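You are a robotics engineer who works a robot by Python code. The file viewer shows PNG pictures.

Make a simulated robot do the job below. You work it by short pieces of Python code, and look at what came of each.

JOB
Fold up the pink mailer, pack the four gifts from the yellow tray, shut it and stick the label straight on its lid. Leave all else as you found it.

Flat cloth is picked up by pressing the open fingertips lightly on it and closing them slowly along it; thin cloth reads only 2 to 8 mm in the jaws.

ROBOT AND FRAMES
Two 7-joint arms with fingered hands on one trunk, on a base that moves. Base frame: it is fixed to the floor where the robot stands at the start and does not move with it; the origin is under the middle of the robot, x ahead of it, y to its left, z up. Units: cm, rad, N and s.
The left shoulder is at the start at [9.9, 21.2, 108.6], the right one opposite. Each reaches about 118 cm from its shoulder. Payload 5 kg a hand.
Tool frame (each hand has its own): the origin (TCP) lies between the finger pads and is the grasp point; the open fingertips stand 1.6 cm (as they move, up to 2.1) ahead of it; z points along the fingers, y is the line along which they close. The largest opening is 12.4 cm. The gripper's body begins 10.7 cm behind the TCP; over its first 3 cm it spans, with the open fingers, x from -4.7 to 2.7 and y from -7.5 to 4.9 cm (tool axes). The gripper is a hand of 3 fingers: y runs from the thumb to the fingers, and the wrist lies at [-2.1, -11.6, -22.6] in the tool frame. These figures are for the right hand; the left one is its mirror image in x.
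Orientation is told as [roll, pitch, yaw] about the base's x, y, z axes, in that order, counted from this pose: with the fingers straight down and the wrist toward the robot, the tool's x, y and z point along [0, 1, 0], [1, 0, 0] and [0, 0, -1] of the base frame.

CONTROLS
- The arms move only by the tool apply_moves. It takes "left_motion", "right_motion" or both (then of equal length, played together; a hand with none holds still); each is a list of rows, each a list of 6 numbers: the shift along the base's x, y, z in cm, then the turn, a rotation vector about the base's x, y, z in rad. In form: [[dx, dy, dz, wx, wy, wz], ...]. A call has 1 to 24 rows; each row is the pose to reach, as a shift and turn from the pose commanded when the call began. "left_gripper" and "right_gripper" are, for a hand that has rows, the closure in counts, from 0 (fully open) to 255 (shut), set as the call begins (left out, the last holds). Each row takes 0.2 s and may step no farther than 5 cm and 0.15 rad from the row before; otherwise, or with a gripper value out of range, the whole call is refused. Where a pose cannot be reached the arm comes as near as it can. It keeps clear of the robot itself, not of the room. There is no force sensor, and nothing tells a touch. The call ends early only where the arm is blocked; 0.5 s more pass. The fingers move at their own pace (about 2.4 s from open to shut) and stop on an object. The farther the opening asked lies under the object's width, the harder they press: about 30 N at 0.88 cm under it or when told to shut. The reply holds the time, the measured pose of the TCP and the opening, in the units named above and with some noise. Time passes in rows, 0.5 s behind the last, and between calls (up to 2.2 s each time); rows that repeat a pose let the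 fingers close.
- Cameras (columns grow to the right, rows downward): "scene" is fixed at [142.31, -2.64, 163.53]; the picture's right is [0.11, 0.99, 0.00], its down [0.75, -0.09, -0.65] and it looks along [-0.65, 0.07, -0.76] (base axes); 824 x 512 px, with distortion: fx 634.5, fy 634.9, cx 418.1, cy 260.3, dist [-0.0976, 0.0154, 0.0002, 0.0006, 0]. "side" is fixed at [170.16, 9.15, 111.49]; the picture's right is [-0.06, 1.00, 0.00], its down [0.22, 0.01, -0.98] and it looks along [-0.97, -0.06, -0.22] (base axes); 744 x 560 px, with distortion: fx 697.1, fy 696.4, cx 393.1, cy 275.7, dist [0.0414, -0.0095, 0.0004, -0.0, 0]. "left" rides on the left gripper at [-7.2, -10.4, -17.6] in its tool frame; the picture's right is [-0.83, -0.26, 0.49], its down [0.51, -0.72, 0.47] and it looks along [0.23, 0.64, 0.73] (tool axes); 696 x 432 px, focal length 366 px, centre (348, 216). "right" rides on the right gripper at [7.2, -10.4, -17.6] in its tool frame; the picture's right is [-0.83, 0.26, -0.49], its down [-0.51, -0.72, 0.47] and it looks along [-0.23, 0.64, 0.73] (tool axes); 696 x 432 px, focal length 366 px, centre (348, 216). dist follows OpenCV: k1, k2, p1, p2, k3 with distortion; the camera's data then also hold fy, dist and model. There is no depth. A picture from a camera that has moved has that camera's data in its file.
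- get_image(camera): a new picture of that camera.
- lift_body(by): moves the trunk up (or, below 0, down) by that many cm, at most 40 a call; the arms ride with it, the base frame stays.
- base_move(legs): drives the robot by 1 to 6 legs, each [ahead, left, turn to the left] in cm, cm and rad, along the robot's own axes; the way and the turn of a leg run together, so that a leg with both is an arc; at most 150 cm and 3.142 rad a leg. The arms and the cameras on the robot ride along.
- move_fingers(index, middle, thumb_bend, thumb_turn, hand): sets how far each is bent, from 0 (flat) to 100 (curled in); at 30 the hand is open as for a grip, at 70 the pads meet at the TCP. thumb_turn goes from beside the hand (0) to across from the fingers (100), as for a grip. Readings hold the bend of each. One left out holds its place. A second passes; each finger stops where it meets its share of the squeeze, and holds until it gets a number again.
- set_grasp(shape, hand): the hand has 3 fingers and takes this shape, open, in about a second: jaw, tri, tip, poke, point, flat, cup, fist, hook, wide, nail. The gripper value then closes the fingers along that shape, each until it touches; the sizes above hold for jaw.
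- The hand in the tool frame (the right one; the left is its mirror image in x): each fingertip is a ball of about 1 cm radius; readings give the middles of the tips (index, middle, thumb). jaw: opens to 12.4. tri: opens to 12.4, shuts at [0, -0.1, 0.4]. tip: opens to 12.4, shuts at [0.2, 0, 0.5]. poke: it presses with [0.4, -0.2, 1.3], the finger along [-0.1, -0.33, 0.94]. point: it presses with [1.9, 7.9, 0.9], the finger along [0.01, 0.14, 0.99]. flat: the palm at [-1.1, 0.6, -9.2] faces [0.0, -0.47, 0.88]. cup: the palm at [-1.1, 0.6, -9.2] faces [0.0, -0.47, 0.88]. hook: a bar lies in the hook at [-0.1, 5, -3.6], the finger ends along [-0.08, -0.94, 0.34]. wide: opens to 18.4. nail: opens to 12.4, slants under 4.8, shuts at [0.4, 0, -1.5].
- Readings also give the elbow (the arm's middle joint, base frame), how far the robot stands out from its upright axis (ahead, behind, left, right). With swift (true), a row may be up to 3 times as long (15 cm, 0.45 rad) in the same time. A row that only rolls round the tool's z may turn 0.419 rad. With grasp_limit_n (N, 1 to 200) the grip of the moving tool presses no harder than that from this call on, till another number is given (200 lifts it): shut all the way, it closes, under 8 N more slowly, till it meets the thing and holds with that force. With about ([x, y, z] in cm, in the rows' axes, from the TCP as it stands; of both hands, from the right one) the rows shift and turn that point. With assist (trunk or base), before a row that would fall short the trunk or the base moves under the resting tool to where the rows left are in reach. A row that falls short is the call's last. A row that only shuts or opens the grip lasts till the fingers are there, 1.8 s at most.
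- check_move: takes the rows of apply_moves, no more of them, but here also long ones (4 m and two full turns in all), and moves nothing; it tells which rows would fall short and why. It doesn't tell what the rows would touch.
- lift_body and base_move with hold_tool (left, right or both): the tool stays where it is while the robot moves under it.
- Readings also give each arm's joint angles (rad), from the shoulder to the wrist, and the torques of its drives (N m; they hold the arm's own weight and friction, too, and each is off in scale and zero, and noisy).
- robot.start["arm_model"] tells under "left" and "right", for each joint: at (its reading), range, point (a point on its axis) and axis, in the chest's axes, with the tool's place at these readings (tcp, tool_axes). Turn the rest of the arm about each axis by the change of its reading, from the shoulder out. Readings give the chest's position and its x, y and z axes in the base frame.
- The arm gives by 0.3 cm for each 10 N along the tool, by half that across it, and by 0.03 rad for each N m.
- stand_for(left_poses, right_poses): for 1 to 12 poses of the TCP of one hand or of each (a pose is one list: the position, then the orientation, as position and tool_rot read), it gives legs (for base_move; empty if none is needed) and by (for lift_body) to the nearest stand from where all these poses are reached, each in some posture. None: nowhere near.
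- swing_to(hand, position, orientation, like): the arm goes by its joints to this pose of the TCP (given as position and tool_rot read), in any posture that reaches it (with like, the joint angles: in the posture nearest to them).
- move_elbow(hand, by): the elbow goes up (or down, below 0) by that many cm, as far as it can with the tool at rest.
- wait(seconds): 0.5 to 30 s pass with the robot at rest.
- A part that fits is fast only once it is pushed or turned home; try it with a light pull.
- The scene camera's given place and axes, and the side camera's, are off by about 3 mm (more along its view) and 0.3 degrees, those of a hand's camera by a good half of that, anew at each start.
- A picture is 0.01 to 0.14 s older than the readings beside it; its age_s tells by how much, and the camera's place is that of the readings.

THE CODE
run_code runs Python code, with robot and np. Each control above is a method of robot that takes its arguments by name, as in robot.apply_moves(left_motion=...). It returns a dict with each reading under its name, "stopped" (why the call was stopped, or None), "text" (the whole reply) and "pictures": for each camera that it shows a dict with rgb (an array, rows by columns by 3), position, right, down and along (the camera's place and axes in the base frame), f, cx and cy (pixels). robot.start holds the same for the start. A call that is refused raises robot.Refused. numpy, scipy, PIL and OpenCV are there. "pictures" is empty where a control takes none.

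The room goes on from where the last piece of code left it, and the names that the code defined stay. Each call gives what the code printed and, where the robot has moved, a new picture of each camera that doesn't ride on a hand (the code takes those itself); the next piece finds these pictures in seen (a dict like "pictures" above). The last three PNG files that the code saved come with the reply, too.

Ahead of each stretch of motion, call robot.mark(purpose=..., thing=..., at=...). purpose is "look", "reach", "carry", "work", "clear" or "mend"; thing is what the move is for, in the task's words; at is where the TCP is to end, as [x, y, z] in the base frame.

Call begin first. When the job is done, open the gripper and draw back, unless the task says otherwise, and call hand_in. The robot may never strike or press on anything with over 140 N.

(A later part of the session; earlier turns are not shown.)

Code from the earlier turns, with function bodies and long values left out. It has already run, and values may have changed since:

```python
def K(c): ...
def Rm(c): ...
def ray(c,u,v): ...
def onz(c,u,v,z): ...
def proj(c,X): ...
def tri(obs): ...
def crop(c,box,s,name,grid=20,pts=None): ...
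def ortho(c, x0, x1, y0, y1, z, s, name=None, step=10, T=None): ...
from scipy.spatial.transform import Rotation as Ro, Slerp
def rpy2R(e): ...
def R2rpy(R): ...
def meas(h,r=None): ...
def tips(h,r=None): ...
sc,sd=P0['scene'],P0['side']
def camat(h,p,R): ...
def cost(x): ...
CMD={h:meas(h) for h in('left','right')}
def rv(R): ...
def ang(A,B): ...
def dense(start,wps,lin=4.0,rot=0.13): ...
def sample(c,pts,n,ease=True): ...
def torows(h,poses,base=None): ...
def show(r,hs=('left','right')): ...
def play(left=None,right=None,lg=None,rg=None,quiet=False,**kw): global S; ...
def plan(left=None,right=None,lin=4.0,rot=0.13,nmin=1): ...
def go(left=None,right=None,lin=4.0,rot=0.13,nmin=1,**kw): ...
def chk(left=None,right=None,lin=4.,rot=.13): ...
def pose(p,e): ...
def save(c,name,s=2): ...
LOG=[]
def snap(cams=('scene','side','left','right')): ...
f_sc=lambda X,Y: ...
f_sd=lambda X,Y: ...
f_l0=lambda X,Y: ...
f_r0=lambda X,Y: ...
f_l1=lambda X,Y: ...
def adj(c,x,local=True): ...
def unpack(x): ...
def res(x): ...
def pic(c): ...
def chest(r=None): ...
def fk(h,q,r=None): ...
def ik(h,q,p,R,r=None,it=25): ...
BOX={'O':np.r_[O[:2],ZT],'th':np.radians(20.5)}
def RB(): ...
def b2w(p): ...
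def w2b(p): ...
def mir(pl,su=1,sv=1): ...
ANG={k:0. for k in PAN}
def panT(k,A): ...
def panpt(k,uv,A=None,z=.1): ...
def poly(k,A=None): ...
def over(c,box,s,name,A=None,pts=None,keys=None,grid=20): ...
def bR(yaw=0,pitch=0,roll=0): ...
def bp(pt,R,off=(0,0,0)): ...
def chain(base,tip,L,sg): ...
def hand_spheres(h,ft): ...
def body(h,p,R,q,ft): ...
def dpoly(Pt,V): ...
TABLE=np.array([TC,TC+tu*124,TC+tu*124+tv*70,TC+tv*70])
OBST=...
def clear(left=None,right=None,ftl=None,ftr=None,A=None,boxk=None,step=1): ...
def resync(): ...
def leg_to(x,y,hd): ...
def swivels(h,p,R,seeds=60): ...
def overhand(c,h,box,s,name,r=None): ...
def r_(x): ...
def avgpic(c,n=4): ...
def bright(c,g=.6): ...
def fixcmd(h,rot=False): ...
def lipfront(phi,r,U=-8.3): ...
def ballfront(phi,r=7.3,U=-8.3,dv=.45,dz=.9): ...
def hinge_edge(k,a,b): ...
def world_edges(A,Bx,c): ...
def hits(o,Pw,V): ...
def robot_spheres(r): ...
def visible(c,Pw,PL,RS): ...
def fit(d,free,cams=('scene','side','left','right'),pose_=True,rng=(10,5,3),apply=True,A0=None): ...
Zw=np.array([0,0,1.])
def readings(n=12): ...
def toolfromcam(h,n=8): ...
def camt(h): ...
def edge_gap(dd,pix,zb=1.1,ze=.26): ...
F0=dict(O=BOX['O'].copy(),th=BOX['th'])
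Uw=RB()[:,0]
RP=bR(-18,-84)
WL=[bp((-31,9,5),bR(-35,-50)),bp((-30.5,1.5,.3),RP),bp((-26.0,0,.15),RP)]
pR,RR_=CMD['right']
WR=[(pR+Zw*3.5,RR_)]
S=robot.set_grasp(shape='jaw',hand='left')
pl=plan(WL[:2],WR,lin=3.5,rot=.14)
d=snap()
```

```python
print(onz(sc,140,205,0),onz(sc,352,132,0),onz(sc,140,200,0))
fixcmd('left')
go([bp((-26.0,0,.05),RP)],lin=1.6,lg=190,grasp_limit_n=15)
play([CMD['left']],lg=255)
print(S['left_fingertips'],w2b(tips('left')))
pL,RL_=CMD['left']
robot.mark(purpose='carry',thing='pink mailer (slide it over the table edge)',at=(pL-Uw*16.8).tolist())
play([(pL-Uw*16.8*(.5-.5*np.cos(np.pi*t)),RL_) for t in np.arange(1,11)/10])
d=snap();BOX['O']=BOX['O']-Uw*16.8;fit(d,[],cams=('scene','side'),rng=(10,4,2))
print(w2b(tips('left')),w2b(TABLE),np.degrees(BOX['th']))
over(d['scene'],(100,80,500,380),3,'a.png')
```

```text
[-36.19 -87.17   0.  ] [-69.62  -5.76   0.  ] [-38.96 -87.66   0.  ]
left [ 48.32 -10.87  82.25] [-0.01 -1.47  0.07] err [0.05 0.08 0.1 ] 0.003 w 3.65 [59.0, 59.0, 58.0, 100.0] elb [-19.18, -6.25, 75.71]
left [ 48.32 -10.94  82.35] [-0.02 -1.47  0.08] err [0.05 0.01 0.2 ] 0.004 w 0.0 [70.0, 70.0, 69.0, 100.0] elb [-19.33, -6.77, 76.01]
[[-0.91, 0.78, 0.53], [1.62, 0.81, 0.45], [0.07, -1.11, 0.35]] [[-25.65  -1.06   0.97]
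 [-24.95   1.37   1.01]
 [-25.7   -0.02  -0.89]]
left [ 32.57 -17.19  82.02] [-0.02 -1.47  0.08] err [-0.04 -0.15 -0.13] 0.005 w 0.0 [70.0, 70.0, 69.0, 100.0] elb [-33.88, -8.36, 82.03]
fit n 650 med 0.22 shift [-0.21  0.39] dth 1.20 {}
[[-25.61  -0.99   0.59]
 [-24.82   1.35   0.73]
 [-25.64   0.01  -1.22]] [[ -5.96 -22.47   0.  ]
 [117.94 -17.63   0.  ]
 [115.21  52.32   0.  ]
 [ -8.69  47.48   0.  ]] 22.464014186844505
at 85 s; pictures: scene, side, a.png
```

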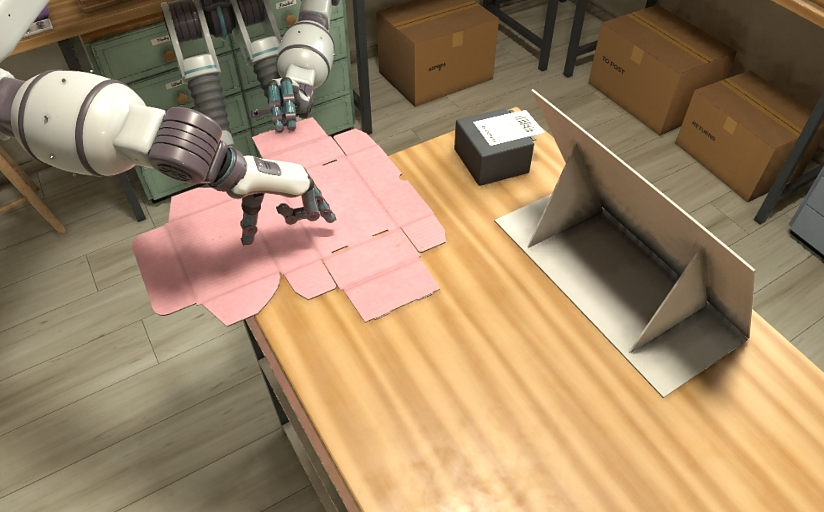

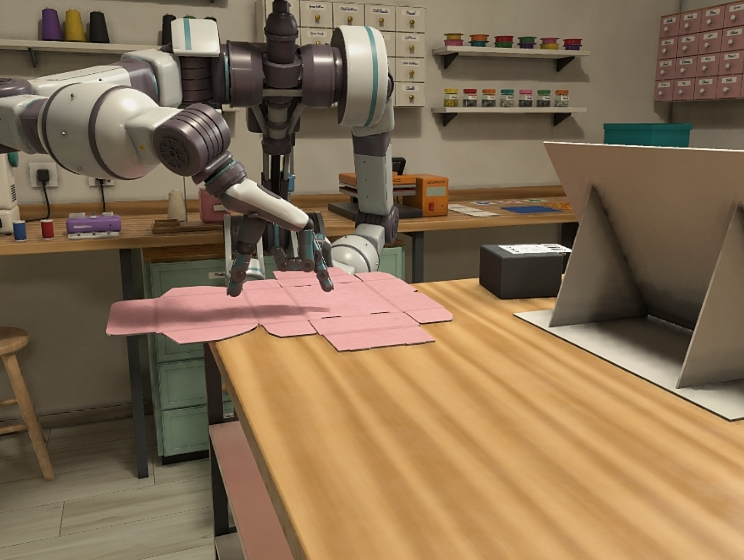

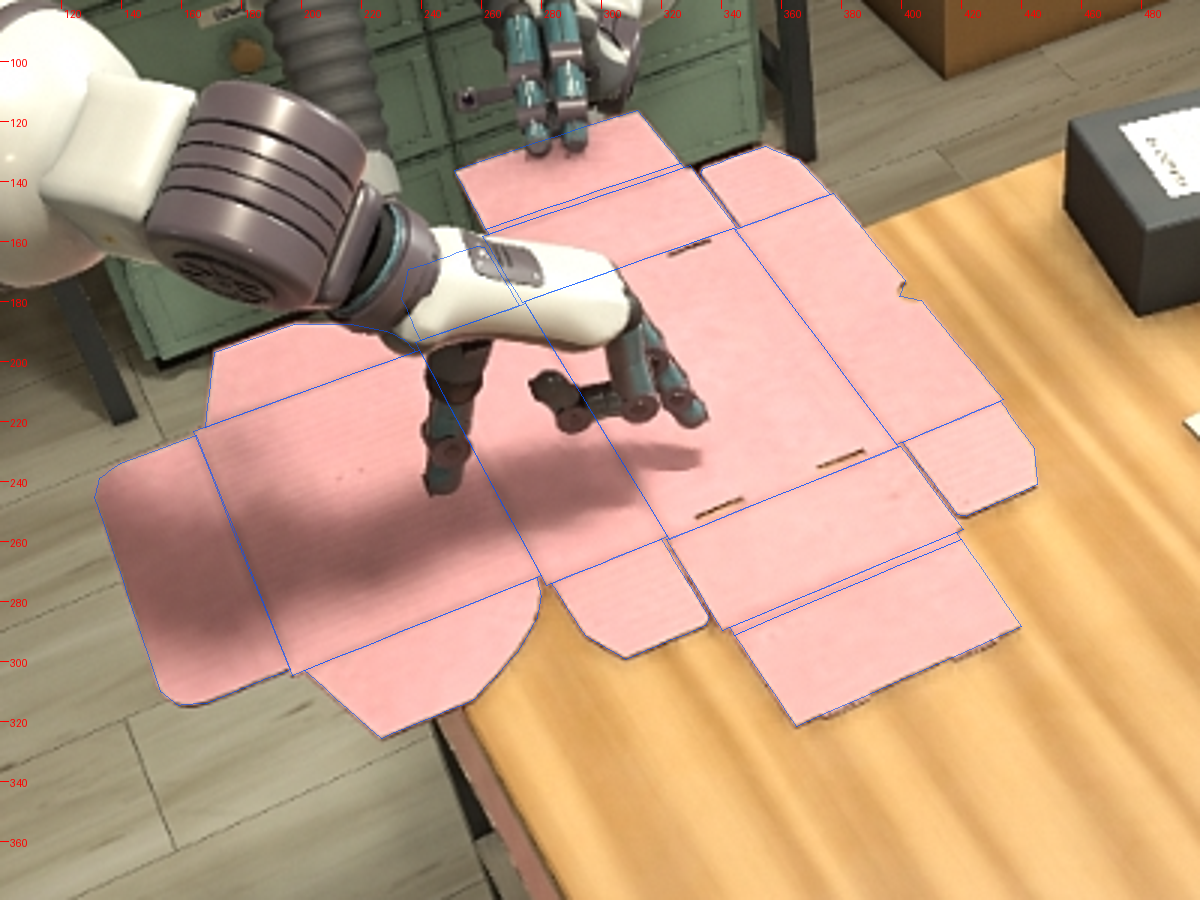

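```python
OBST['table']=[TABLE]+[np.array([a,b,b-[0,0,2.7],a-[0,0,2.7]]) for a,b in zip(TABLE,np.roll(TABLE,-1,0))]
Uw=RB()[:,0];Vw=RB()[:,1]
fixcmd('right')
RR=bR(80,-.3);IR=np.array([.03,7.14,.24])
robot.mark(purpose='reach',thing='base of the pink mailer (to hold it down)',at=bp((0.5,1.3,.8),RR,IR)[0].tolist())
play(right=[bp((1.5,0,3.),RR,IR),bp((.5,1.3,1.8),RR,IR),bp((.5,1.3,1.15),RR,IR),bp((.5,1.3,.8),RR,IR)])
print(w2b(tips('right')),S['right_fingertips'])
robot.mark(purpose='reach',thing='front wall of the pink mailer',at=b2w((-16,22,-4)).tolist())
play([CMD['left']],lg=190,quiet=True)
go([bp((-28,6,0),RP),bp((-24,20,-3),bR(-40,-62))],lin=3.5,lg=150)
S=robot.set_grasp(shape='point',hand='left');print(S['left_fingertips'],S['left_bend'])
d=snap();fit(d,['outN','inN','front'],cams=('scene','side','right'),rng=(6,4,2))
```

```text
Traceback (most recent call last):
  File "code38", line 7, in <module>
    play(right=[bp((1.5,0,3.),RR,IR),bp((.5,1.3,1.8),RR,IR),bp((.5,1.3,1.15),RR,IR),bp((.5,1.3,.8),RR,IR)])
    ~~~~^^^^^^^^^^^^^^^^^^^^^^^^^^^^^^^^^^^^^^^^^^^^^^^^^^^^^^^^^^^^^^^^^^^^^^^^^^^^^^^^^^^^^^^^^^^^^^^^^^^
  File "code7", line 34, in play
    S=robot.apply_moves(**a,**kw)
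Refused: row 1 steps farther than a row can; nothing moved
at 85 s; pictures: scene, side
```

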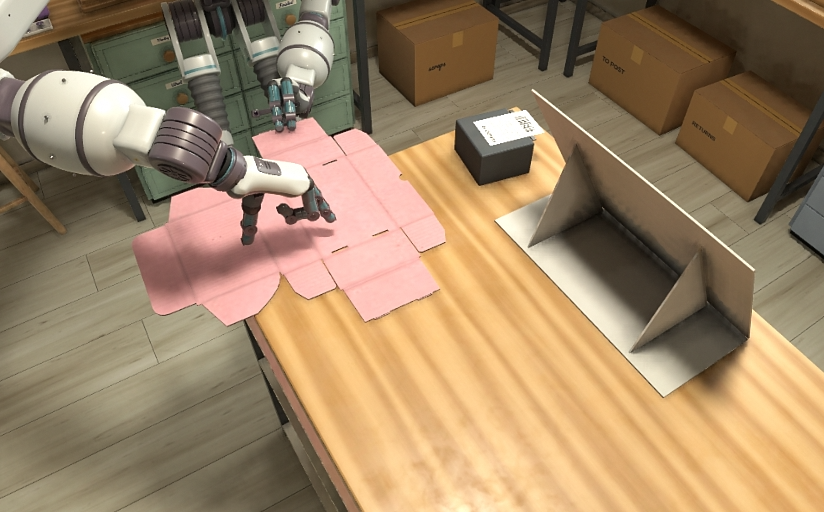

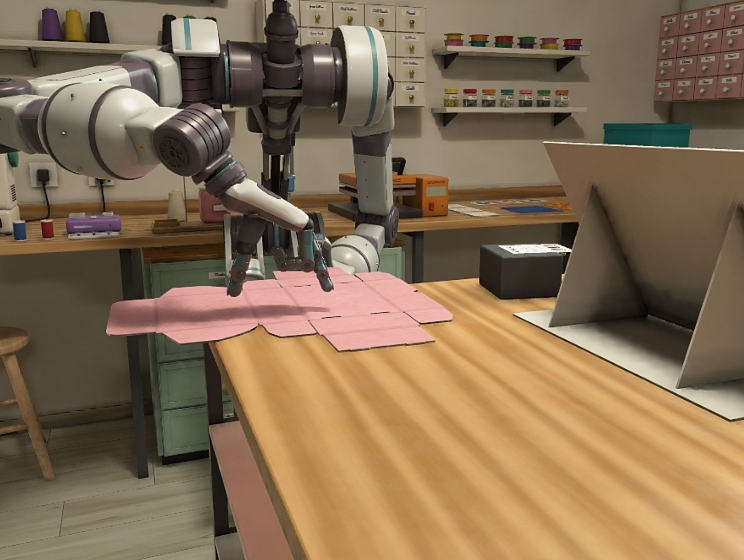

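```python
def keys(left=None,right=None,lin=4.,rot=.13):
    """each key becomes a row; long steps are subdivided (both hands in step)"""
    L={h:[CMD[h]]+list(k) for h,k in(('left',left),('right',right)) if k};n=max(len(v) for v in L.values())
    for h in L: L[h]+=[L[h][-1]]*(n-len(L[h]))
    out={h:[] for h in L}
    for i in range(1,n):
        m=int(np.ceil(max(max(np.linalg.norm(v[i][0]-v[i-1][0])/lin,ang(v[i][1],v[i-1][1])/rot) for v in L.values())-1e-6));m=max(m,1)
        for h,v in L.items(): out[h]+=sample(*dense(v[i-1],[v[i]]),m)
    return out
play(**keys(right=[bp((.5,1.3,2.2),RR,IR),bp((.5,1.3,1.2),RR,IR),bp((.5,1.3,.8),RR,IR)],lin=2.5))
print(w2b(tips('right')),S['right_fingertips'])
robot.mark(purpose='reach',thing='front wall of the pink mailer',at=b2w((-16,22,-4)).tolist())
play([CMD['left']],lg=170,quiet=True)
go([bp((-28,6,0),RP),bp((-24,20,-3),bR(-40,-62))],lin=3.5)
S=robot.set_grasp(shape='point',hand='left');print(S['left_fingertips'],S['left_bend'])
d=snap();fit(d,['outN','inN','front'],cams=('scene','side','right'),rng=(6,4,2))
```

```text
right [ 58.06 -13.09  83.43] [-0.   -0.    1.79] err [ 0.02 -0.19  0.33] 0.005 w 11.89 [30.0, 93.0, 33.0, 97.0] elb [50.03, -66.15, 111.03]
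[[  0.53   1.05   1.01]
 [  0.33  -6.59   7.  ]
 [ -2.01 -13.02   1.15]] [[-0.06, 7.09, 0.34], [-1.22, -0.45, -5.66], [-0.01, -7.2, 0.16]]
left [26.65  1.82 78.97] [-0.01 -1.08 -0.3 ] err [-0.03 -0.17 -0.13] 0.008 w 4.33 [57.0, 57.0, 56.0, 100.0] elb [-36.16, 20.92, 97.74]
[[-1.95, 8.28, -0.3], [1.42, -0.95, -6.75], [-2.38, 4.25, -3.39]] [25.0, 98.0, 100.0, 59.0]
fit n 752 med 0.24 shift [-0.    0.02] dth -0.17 {'outN': (np.float64(-1.5), np.float64(0.4)), 'inN': (np.float64(2.3), np.float64(1.0)), 'front': (np.float64(1.1), np.float64(0.2))}
at 92 s; pictures: scene, side
```

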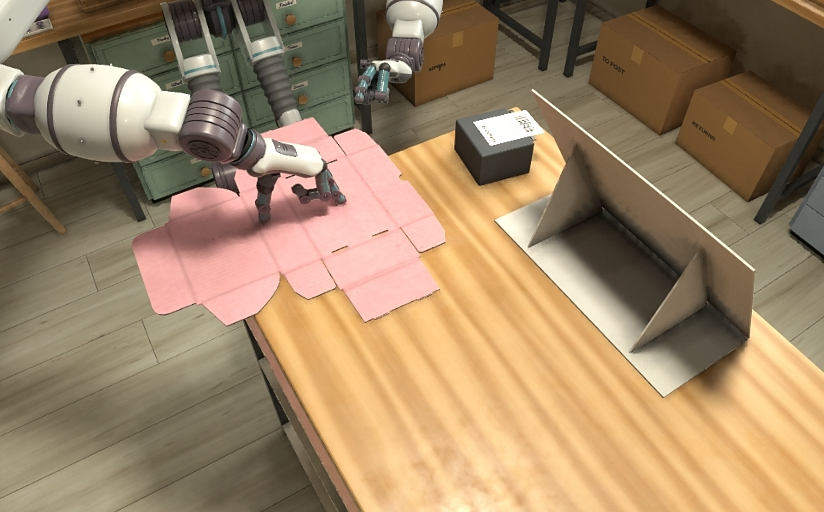

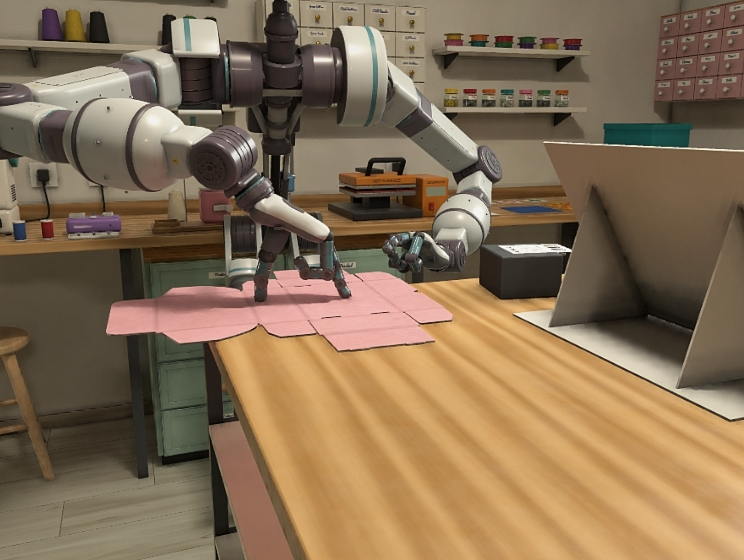

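```python
fixcmd('left');IL=np.array([-1.95,8.28,-.3])
RF=bR(-55,-47)
def wallpt(phi,r,off=1.0,U=-9.3,s=1):
    f=np.radians(phi);return (U,s*(7.4+r*np.cos(f)+off*np.sin(f)),.1+r*np.sin(f)-off*np.cos(f))
K1=[bp((-14,19,-3.2),RF,IL),bp((-9.4,12.7,-3.),RF,IL),bp((-9.3,12.6,-1.5),RF,IL),bp((-9.3,12.5,0.2),RF,IL)]+[bp(wallpt(a,5.3),RF,IL) for a in(33,46,60)]
pl=keys(K1,lin=3);clear(**pl)
robot.mark(purpose='work',thing='front wall of the pink mailer',at=K1[-1][0].tolist())
play(**pl)
print(w2b(tips('left')),S['left_fingertips'],S['left_joint torques'])
d=snap();ANG['front']=60;fit(d,['front','efN','efF'],rng=(12,6,3))
over(d['side'],(230,190,490,370),5,'a.png')
over(d['right'],(0,0,400,432),2.5,'b.png')
```

```text
left q [ 0.57  1.18 -0.71  2.08  0.22  0.24  0.64] elbow [-18.27  33.33 101.87]
{'l:table': (0.9, 'index', 7), 'L-R': (11.9, 'index', 'index', 11)}
left [40.03  4.09 80.14] [ 0.   -0.82 -0.57] err [-0.21  0.25  0.11] 0.006 w 11.9 [30.0, 100.0, 100.0, 87.0] elb [-18.93, 33.08, 101.18]
[[ -9.43  11.56   3.36]
 [-13.04  22.19   2.15]
 [-12.75  15.27   2.98]] [[-1.79, 7.39, 0.1], [1.39, -0.86, -6.92], [-2.36, 3.73, -3.25]] [15.97, 25.27, 18.58, 10.63, 1.18, 2.53, 0.83]
fit n 928 med 0.75 shift [-0.06  0.05] dth 0.04 {'front': (np.float64(50.4), np.float64(0.5)), 'efN': (np.float64(3.0), np.float64(0.7)), 'efF': (np.float64(1.6), np.float64(0.8))}
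at 95 s; pictures: scene, side, a.png, b.png
```

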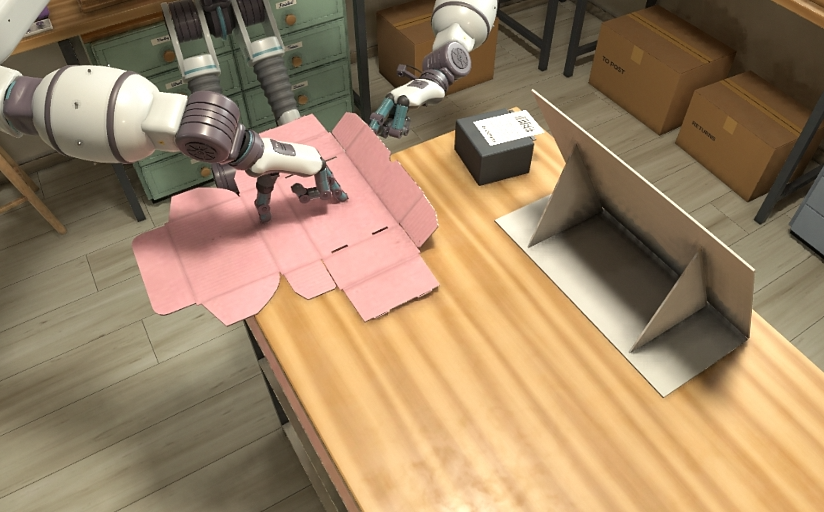

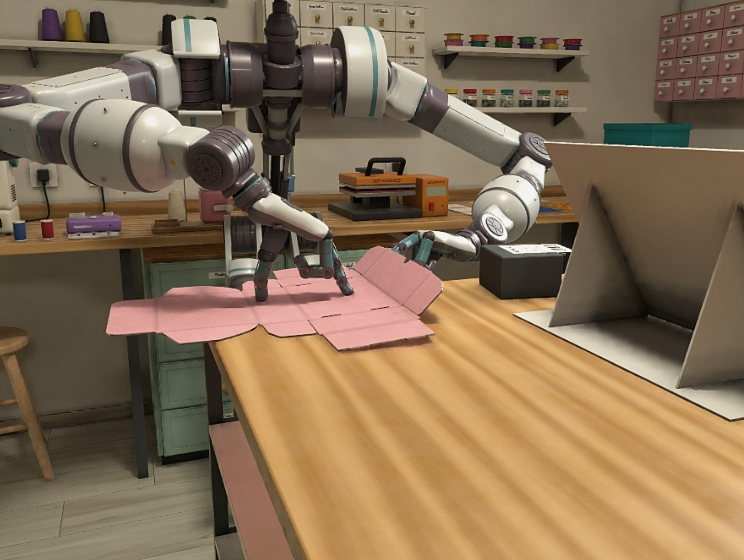

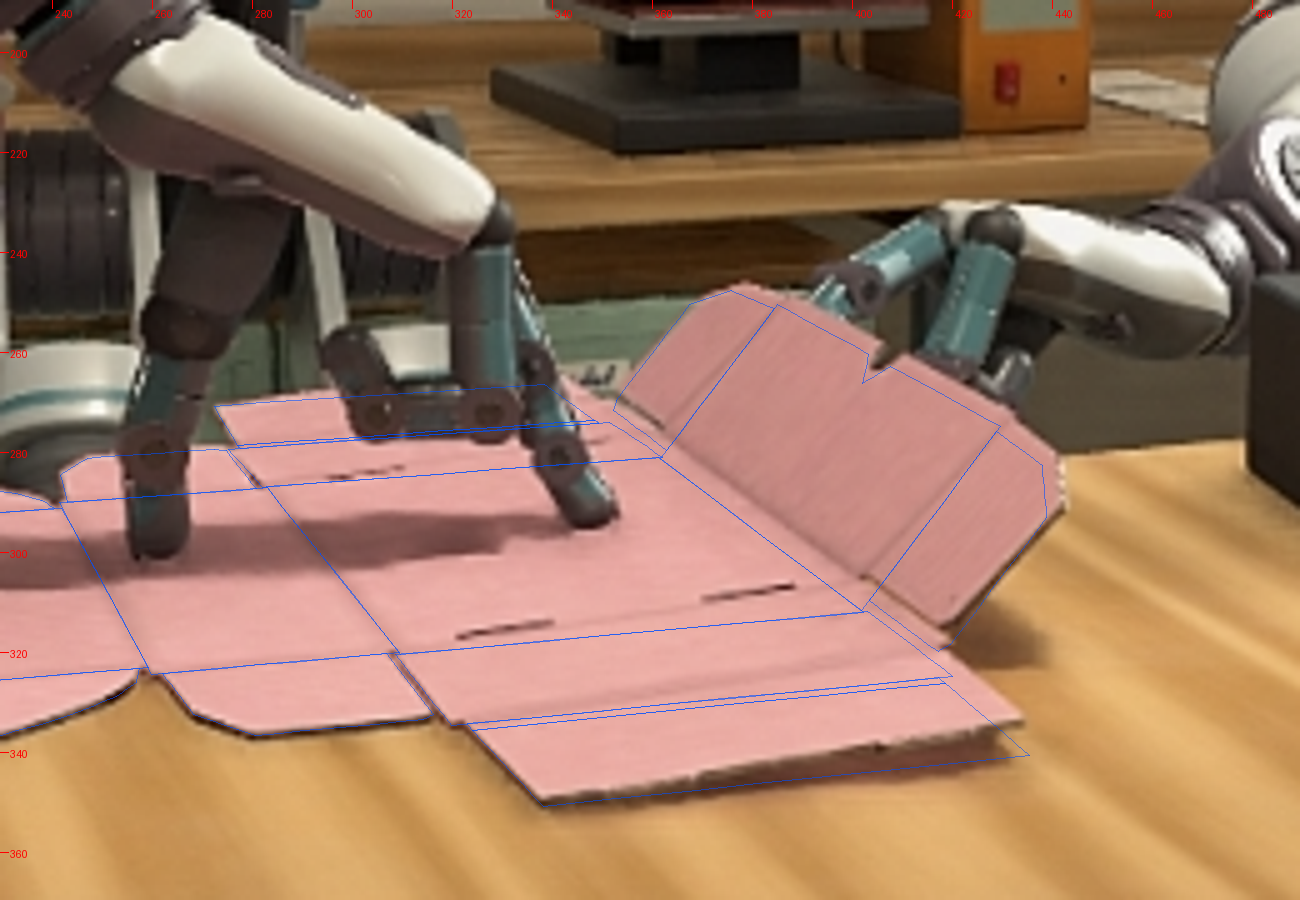

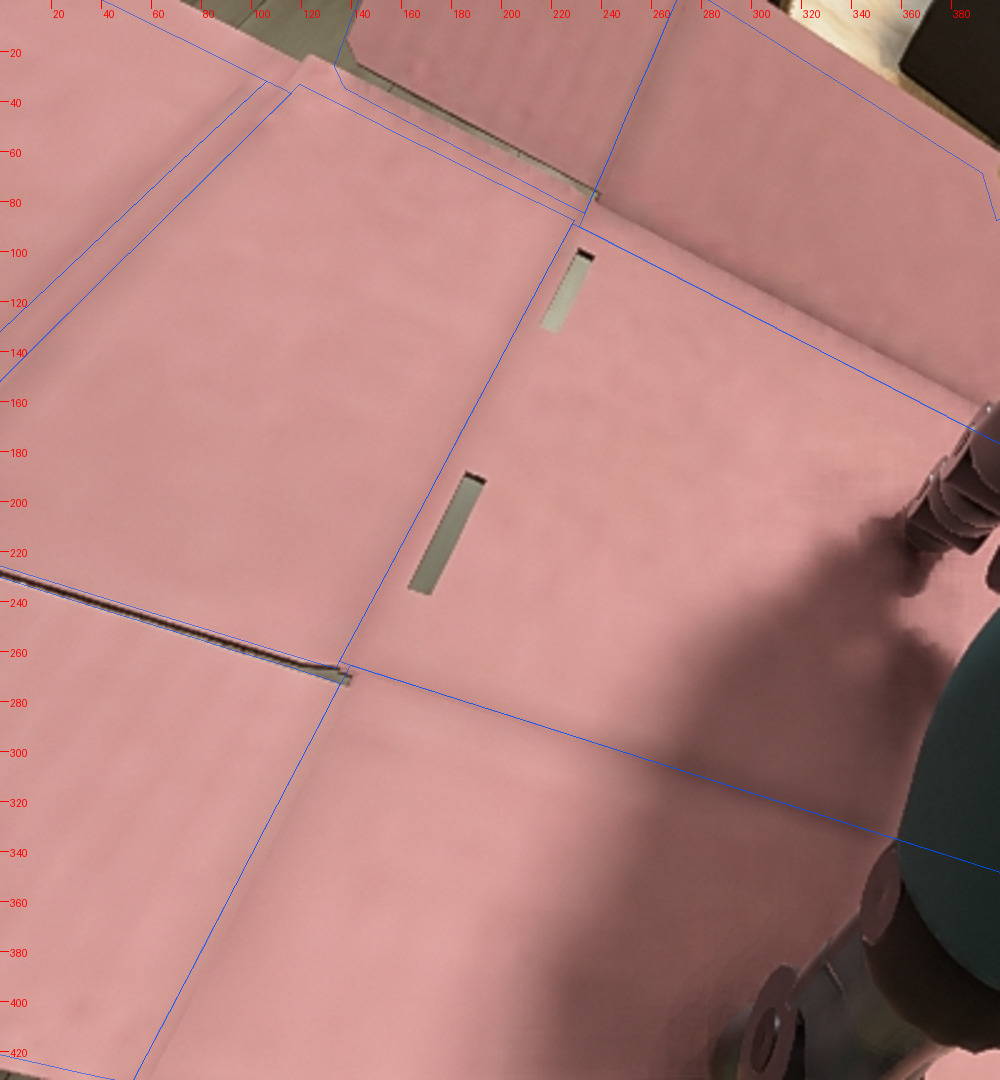

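```python
print(w2b(tips('right')),S['right_fingertips'])
IL=np.array([-1.85,7.7,0.])
K1=[bp(wallpt(a,5.5,.85),RF,IL) for a in(66,76,86,96,106,114,120)]
robot.mark(purpose='work',thing='front wall of the pink mailer',at=K1[-1][0].tolist())
pl=keys(K1,lin=3);clear(**pl);play(**pl)
print(w2b(tips('left')),S['left_fingertips'],S['left_joint torques'],w2b(tips('right')))
d=snap();ANG.update(front=115,efN=0,efF=0,outN=0,inN=0);fit(d,['front','efN','efF'],rng=(12,6,3))
over(d['side'],(230,190,490,370),5,'a.png')
over(d['left'],(250,0,696,432),2.5,'b.png')
```

```text
[[  0.59   1.32   1.46]
 [  0.47  -6.65   7.1 ]
 [ -1.76 -12.66   1.22]] [[0.04, 7.31, 0.14], [-1.22, -0.45, -5.66], [-0.03, -6.87, 0.09]]
left q [ 0.64  1.1  -0.75  2.15  0.11  0.09  0.74] elbow [-15.97  32.24  98.51]
{'l:table': (3.5, 'middle', 0), 'L-R': (8.1, 'index', 'index', 6)}
left [42.39 -1.35 82.07] [-0.   -0.83 -0.56] err [0.04 0.08 0.31] 0.011 w 0.03 [25.0, 100.0, 100.0, 87.0] elb [-15.89, 32.2, 98.02]
[[ -9.13   5.33   6.11]
 [-12.89  16.24   4.02]
 [-12.57   9.33   4.92]] [[-1.89, 8.17, -0.19], [1.39, -0.86, -6.92], [-2.36, 3.73, -3.25]] [13.43, 21.54, 14.88, 8.84, 0.6, 1.72, 0.58] [[  0.5    1.45   1.1 ]
 [  0.48  -6.46   7.  ]
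 [ -1.8  -12.72   1.28]]
fit n 946 med 0.50 shift [-0.   -0.29] dth 0.99 {'front': (np.float64(116.9), np.float64(0.1)), 'efN': (np.float64(1.4), np.float64(0.3)), 'efF': (np.float64(0.4), np.float64(0.5))}
at 98 s; pictures: scene, side, a.png, b.png
```

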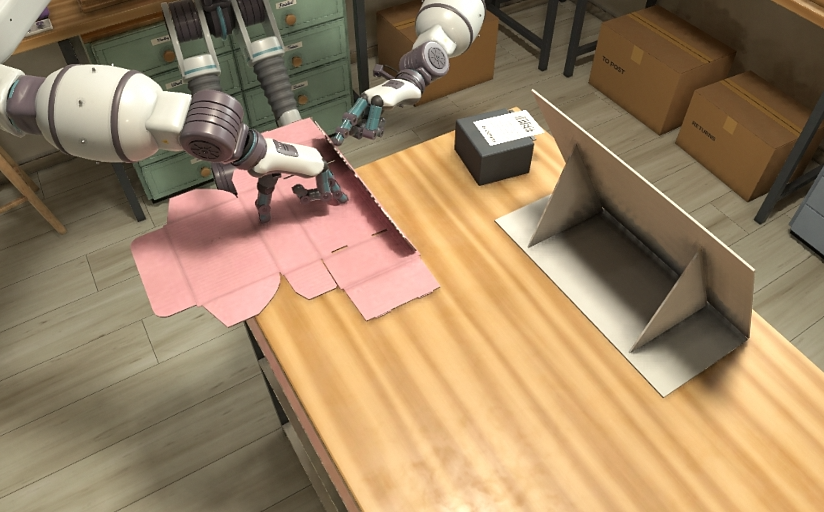

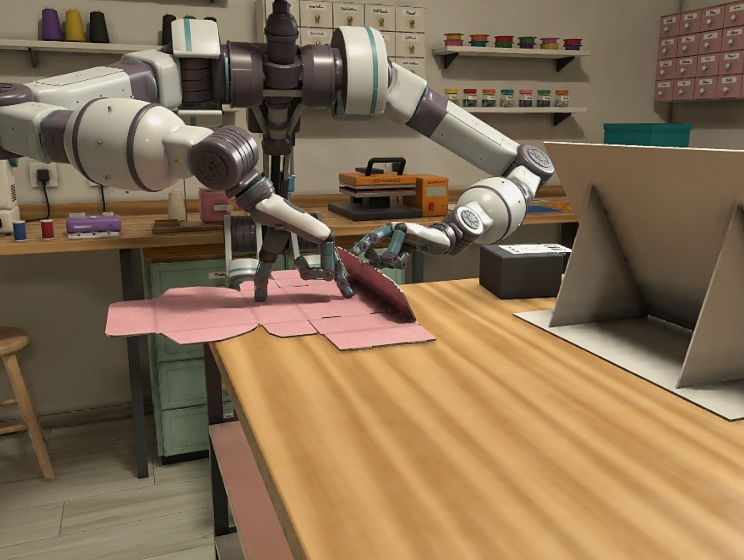

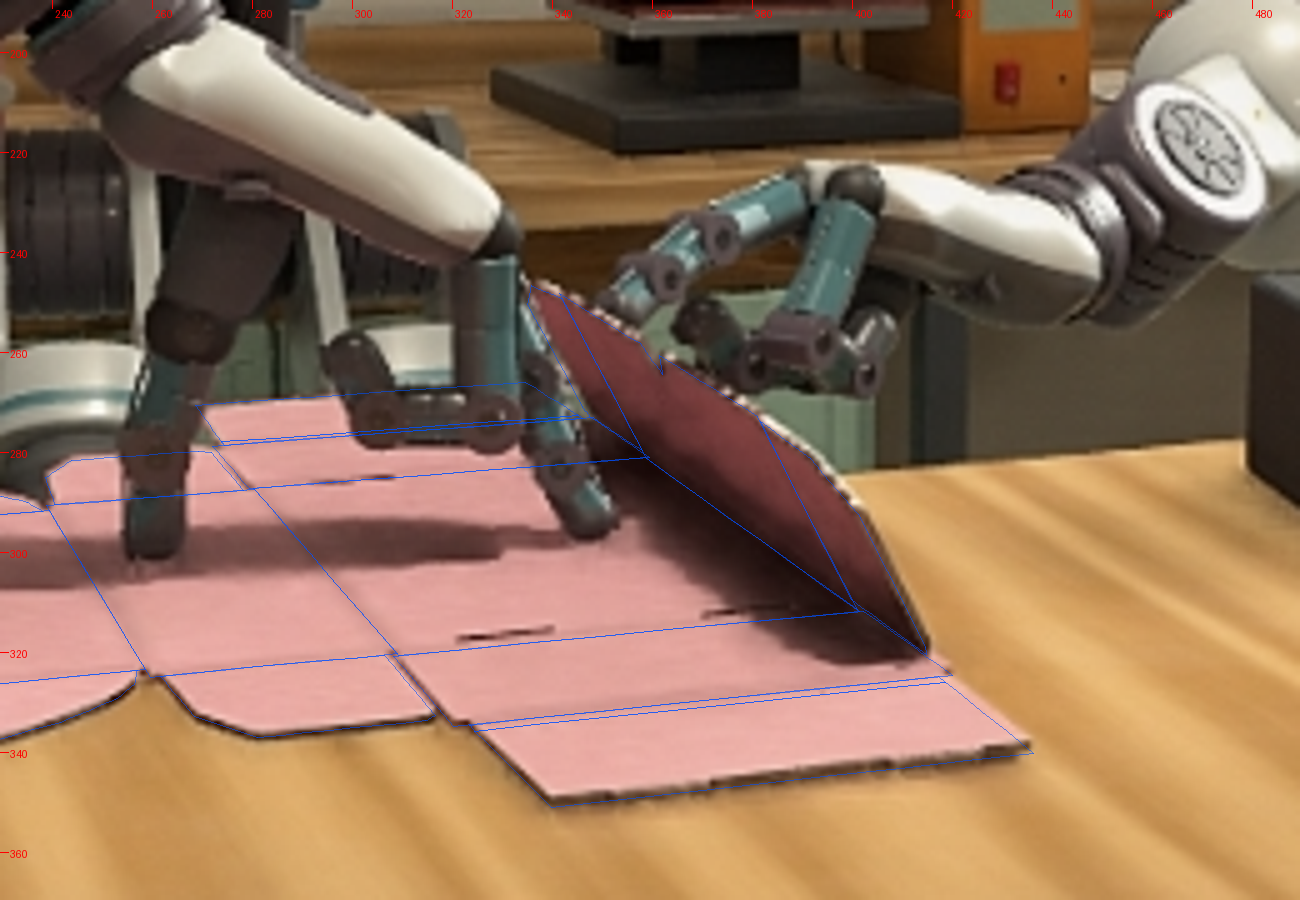

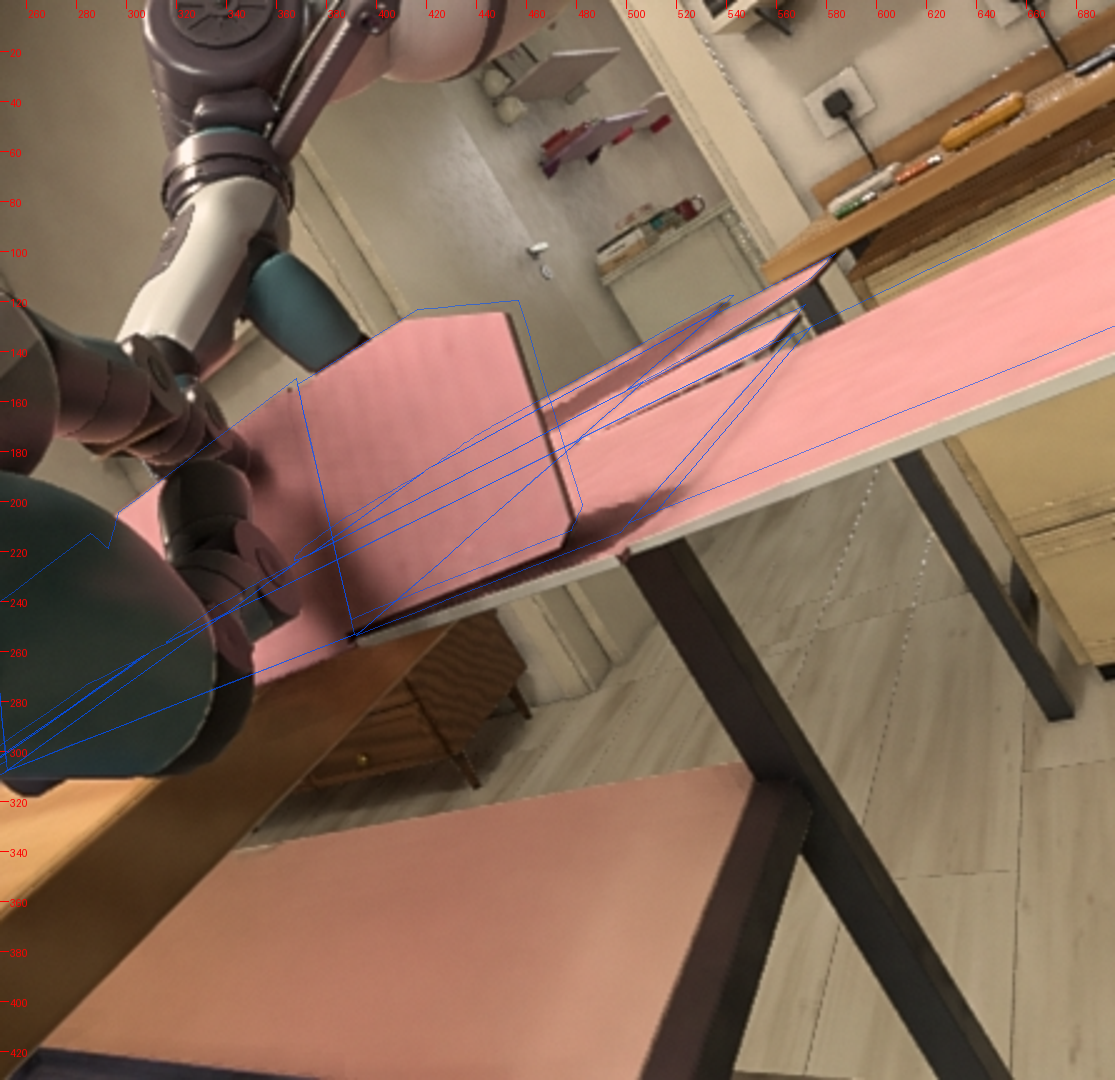

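```python
IL=np.array([-1.9,8.2,-.25])
K1=[bp(wallpt(a,5.5,.85),RF,IL) for a in(108,94,80,66,55)]
robot.mark(purpose='clear',thing='front wall of the pink mailer',at=K1[-1][0].tolist())
play(K1)
print(w2b(tips('left')),S['left_fingertips'],S['left_joint torques'],w2b(tips('right')))
d=snap()
def angfrom(c,k,uv,pix,key=None,rng=(0,190)):
    key=key or k;aa=np.arange(*rng,.5);e=[np.linalg.norm(proj(c,b2w(panpt(k,uv,{**ANG,key:a})))[0]-pix) for a in aa];return aa[np.argmin(e)],round(min(e),1)
ANG['front']=85
over(d['side'],(230,190,490,370),5,'a.png')
```

```text
left [40.11  3.57 80.28] [ 0.   -0.82 -0.57] err [ 0.1  -0.06  0.23] 0.005 w 11.91 [29.0, 100.0, 100.0, 87.0] elb [-18.84, 32.95, 101.24]
[[ -9.32  11.31   3.82]
 [-12.71  22.16   2.26]
 [-12.55  15.25   3.12]] [[-1.9, 7.69, 0.0], [1.39, -0.86, -6.92], [-2.36, 3.73, -3.25]] [12.9, 26.62, 16.19, 6.71, 0.65, 1.35, 0.63] [[  0.57   1.71   1.06]
 [  0.42  -6.2    6.97]
 [ -2.08 -12.42   1.21]]
at 99 s; pictures: scene, side, a.png
```

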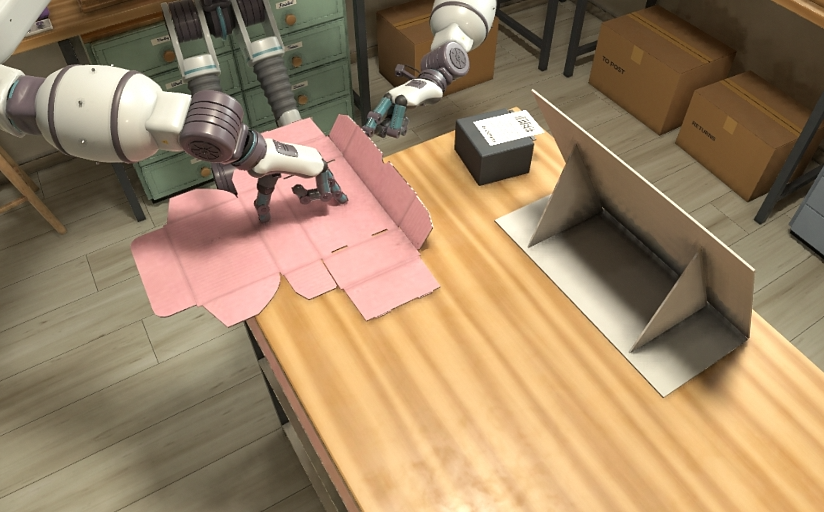

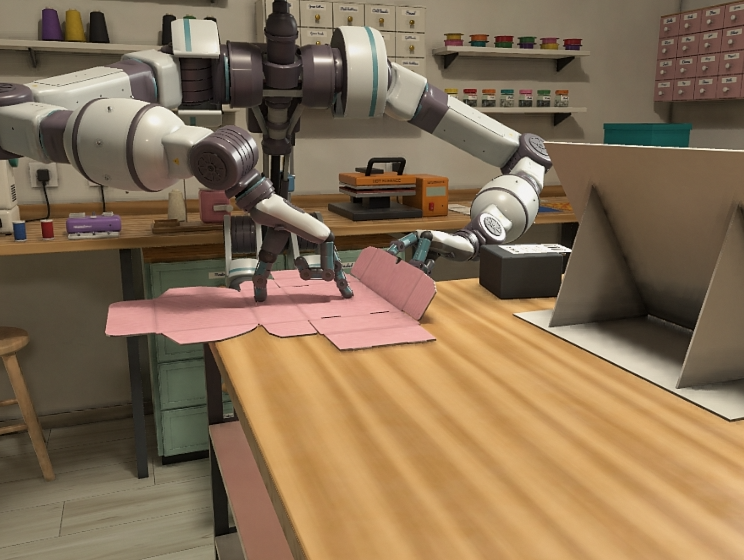

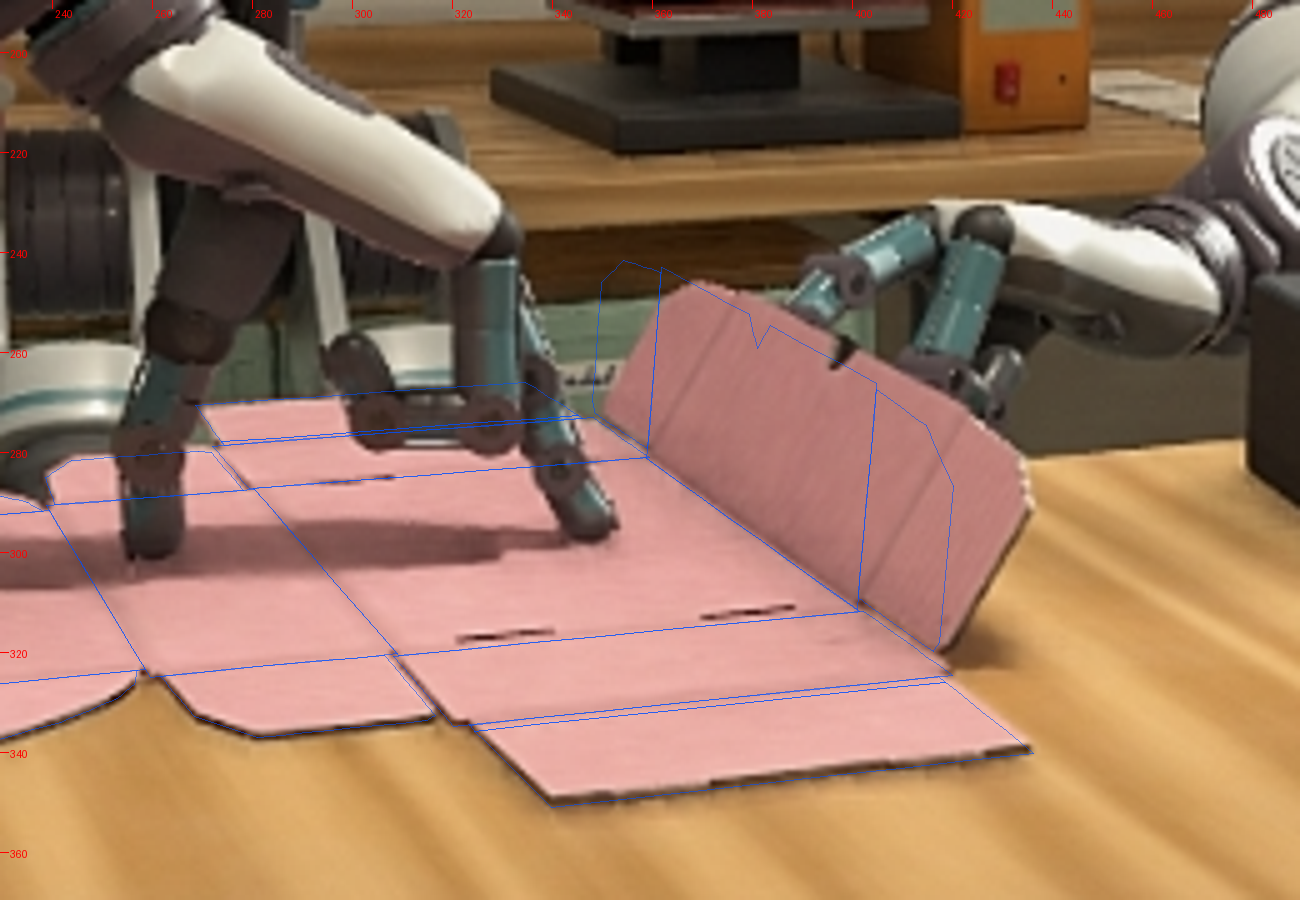

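```python
ANG['front']=60;fit(LOG[-1],['front'],rng=(6,3))
K1=[bp(wallpt(45,5.8,.85),RF,IL),bp(wallpt(33,6.5,.85),RF,IL),bp((-9.8,15.8,2.2),RF,IL)]
robot.mark(purpose='clear',thing='front wall of the pink mailer',at=K1[-1][0].tolist())
play(K1)
print(w2b(tips('left')),S['left_fingertips'],S['left_joint torques'],w2b(tips('right')))
d=snap()
ANG['front']=50;fit(d,['front'],rng=(16,8,3))
over(d['side'],(230,190,490,370),5,'a.png')
```

```text
fit n 1031 med 0.26 shift [-0.12  0.04] dth 0.08 {'front': (np.float64(56.5), np.float64(0.3))}
left [37.55  7.64 78.25] [ 0.   -0.82 -0.57] err [-0.06  0.06  0.12] 0.006 w 11.91 [28.0, 100.0, 100.0, 87.0] elb [-20.69, 33.01, 103.1]
[[ -9.92  16.02   1.78]
 [-13.31  26.88   0.23]
 [-13.15  19.97   1.09]] [[-1.9, 7.69, 0.0], [1.39, -0.86, -6.92], [-2.36, 3.73, -3.25]] [11.59, 28.06, 16.22, 6.48, 0.74, 1.42, 0.67] [[  0.77   1.61   1.05]
 [  0.53  -6.23   6.97]
 [ -1.98 -12.45   1.21]]
fit n 1054 med 0.32 shift [0.03 0.01] dth -0.01 {'front': (np.float64(56.5), np.float64(0.4))}
at 101 s; pictures: scene, side, a.png
```

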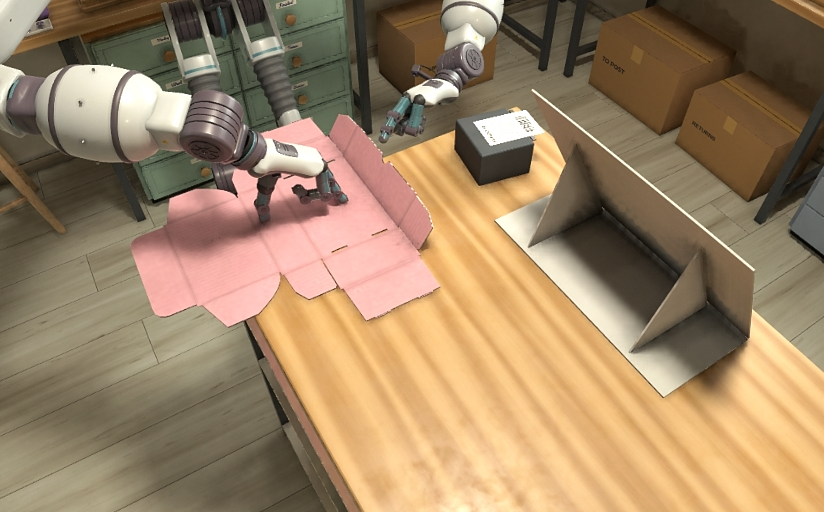

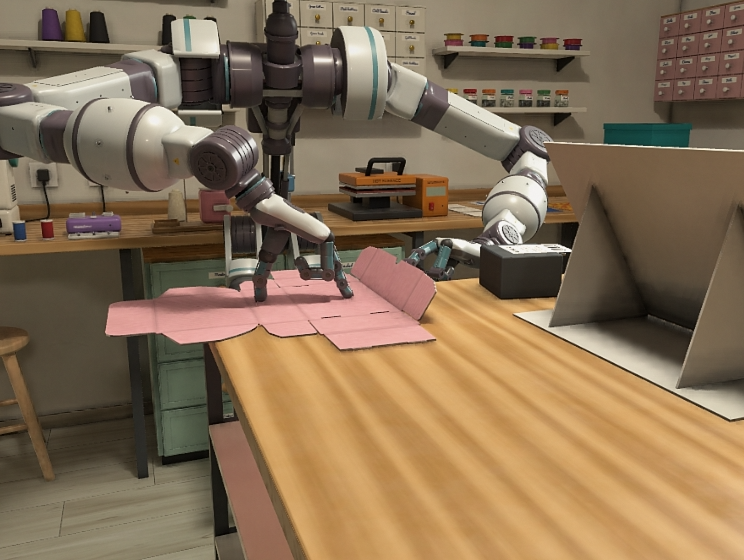

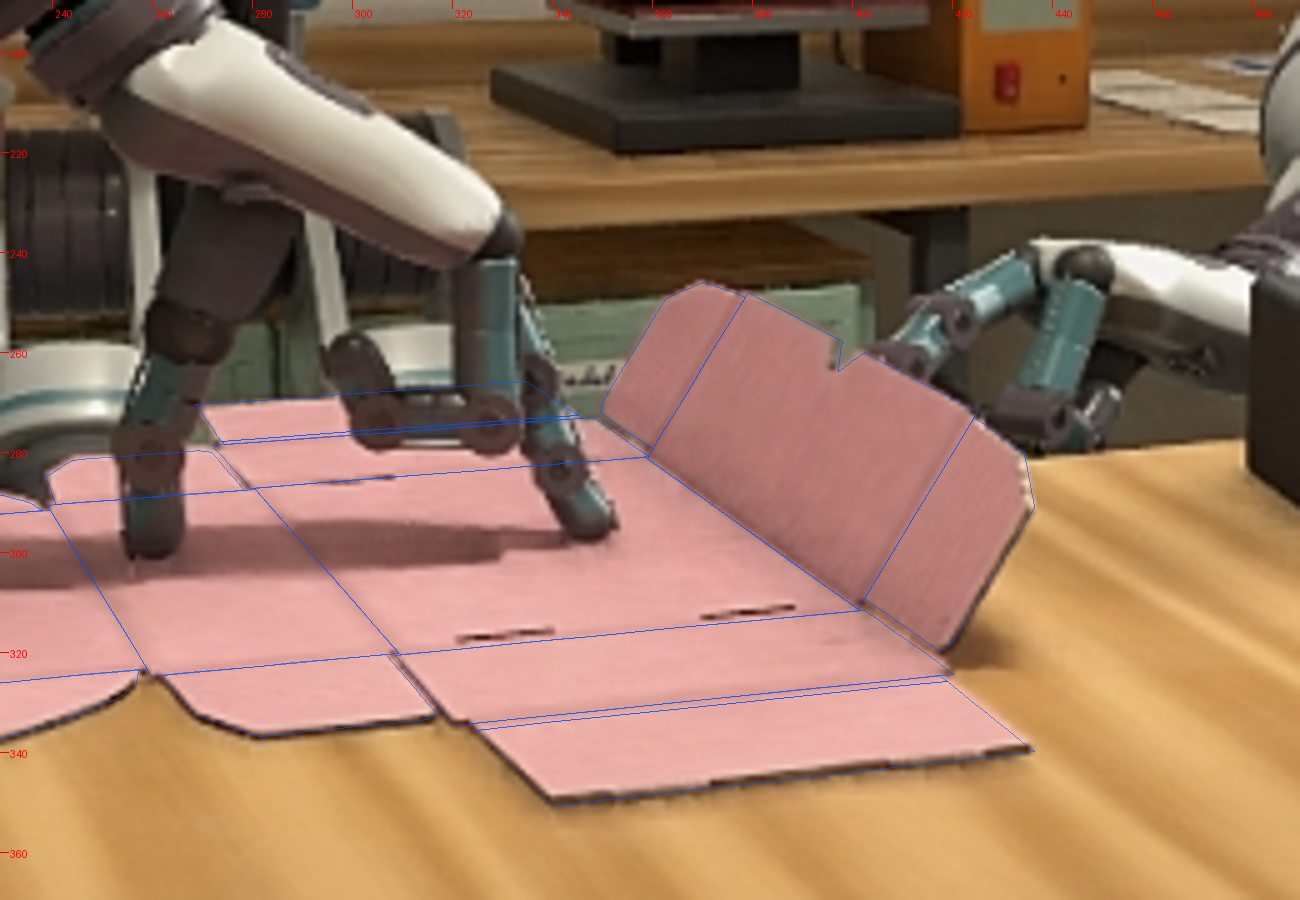

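```python
IL=np.array([-1.9,8.,-.15]);RF2=bR(-58,-33)
KR=[bp((.6,1.3,1.8),RR,IR),bp((1.,-2.4,1.8),RR,IR),bp((1.,-2.4,1.1),RR,IR),bp((1.,-2.4,.78),RR,IR)]
KL=[bp((-9.3,15.,3.),bR(-56,-43),IL),bp((-8.3,13.9,3.6),bR(-57,-38),IL),bp((-7.3,13.,4.),RF2,IL),bp(wallpt(50,5.5,.85,-6.5),RF2,IL)]
KL+=[bp(wallpt(a,5.5,.85,-6.5),RF2,IL) for a in(62,78,94,110,124,136,146,153,158)]
pl=keys(KL,KR,lin=3);clear(**pl,A={**ANG,'front':155},boxk=['front','efN'])
```

```text
left q [ 1.42  1.16 -1.53  2.15 -0.2  -0.12  1.27] elbow [ -4.89  37.17 108.39]
right q [ 1.75  0.84 -1.49  1.79  1.7  -0.9  -0.64] elbow [ 49.42 -68.54 111.34]
{'l:table': (1.7, 'index', 13), 'l:disp': (7.4, 'palm', 4), 'l:front': (1.1, 'index', 13), 'l:efN': (2.0, 'thumb', 13), 'r:table': (-0.2, 'thumb', 13), 'r:front': (-0.9, 'index', 0), 'L-R': (6.9, 'index', 'index', 13)}
at 101 s; pictures: none, as the robot has not moved
```

```python
robot.mark(purpose='work',thing='front wall of the pink mailer',at=KL[-1][0].tolist())
play(**pl)
print(w2b(tips('left')),S['left_fingertips'],S['left_joint torques'],w2b(tips('right')))
d=snap();ANG['front']=152;fit(d,['front'],rng=(16,8,3))
over(d['side'],(230,190,490,370),5,'a.png')
```

```text
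left [44.99 -2.3  81.33] [-0.01 -0.6  -0.6 ] err [-0.06  0.08  0.77] 0.030 w 0.0 [25.0, 100.0, 100.0, 87.0] elb [-5.48, 36.99, 108.18]
right [ 59.8  -16.3   83.57] [-0.   -0.01  1.79] err [-0.07  0.01  0.49] 0.010 w 10.94 [35.0, 93.0, 34.0, 97.0] elb [49.42, -68.82, 111.76]
[[-6.59  2.6   4.28]
 [-9.67 14.04  4.42]
 [-9.75  7.08  4.04]] [[-2.04, 8.37, -0.34], [1.39, -0.86, -6.92], [-2.36, 3.73, -3.25]] [16.61, 11.56, 12.9, 2.91, 0.14, 0.2, 0.27] [[  0.77  -3.26   1.02]
 [  0.69 -10.13   7.13]
 [ -1.7  -16.42   1.19]]
fit n 986 med 0.52 shift [-0.03 -0.93] dth 2.29 {'front': (np.float64(140.4), np.float64(0.2))}
at 105 s; pictures: scene, side, a.png
```

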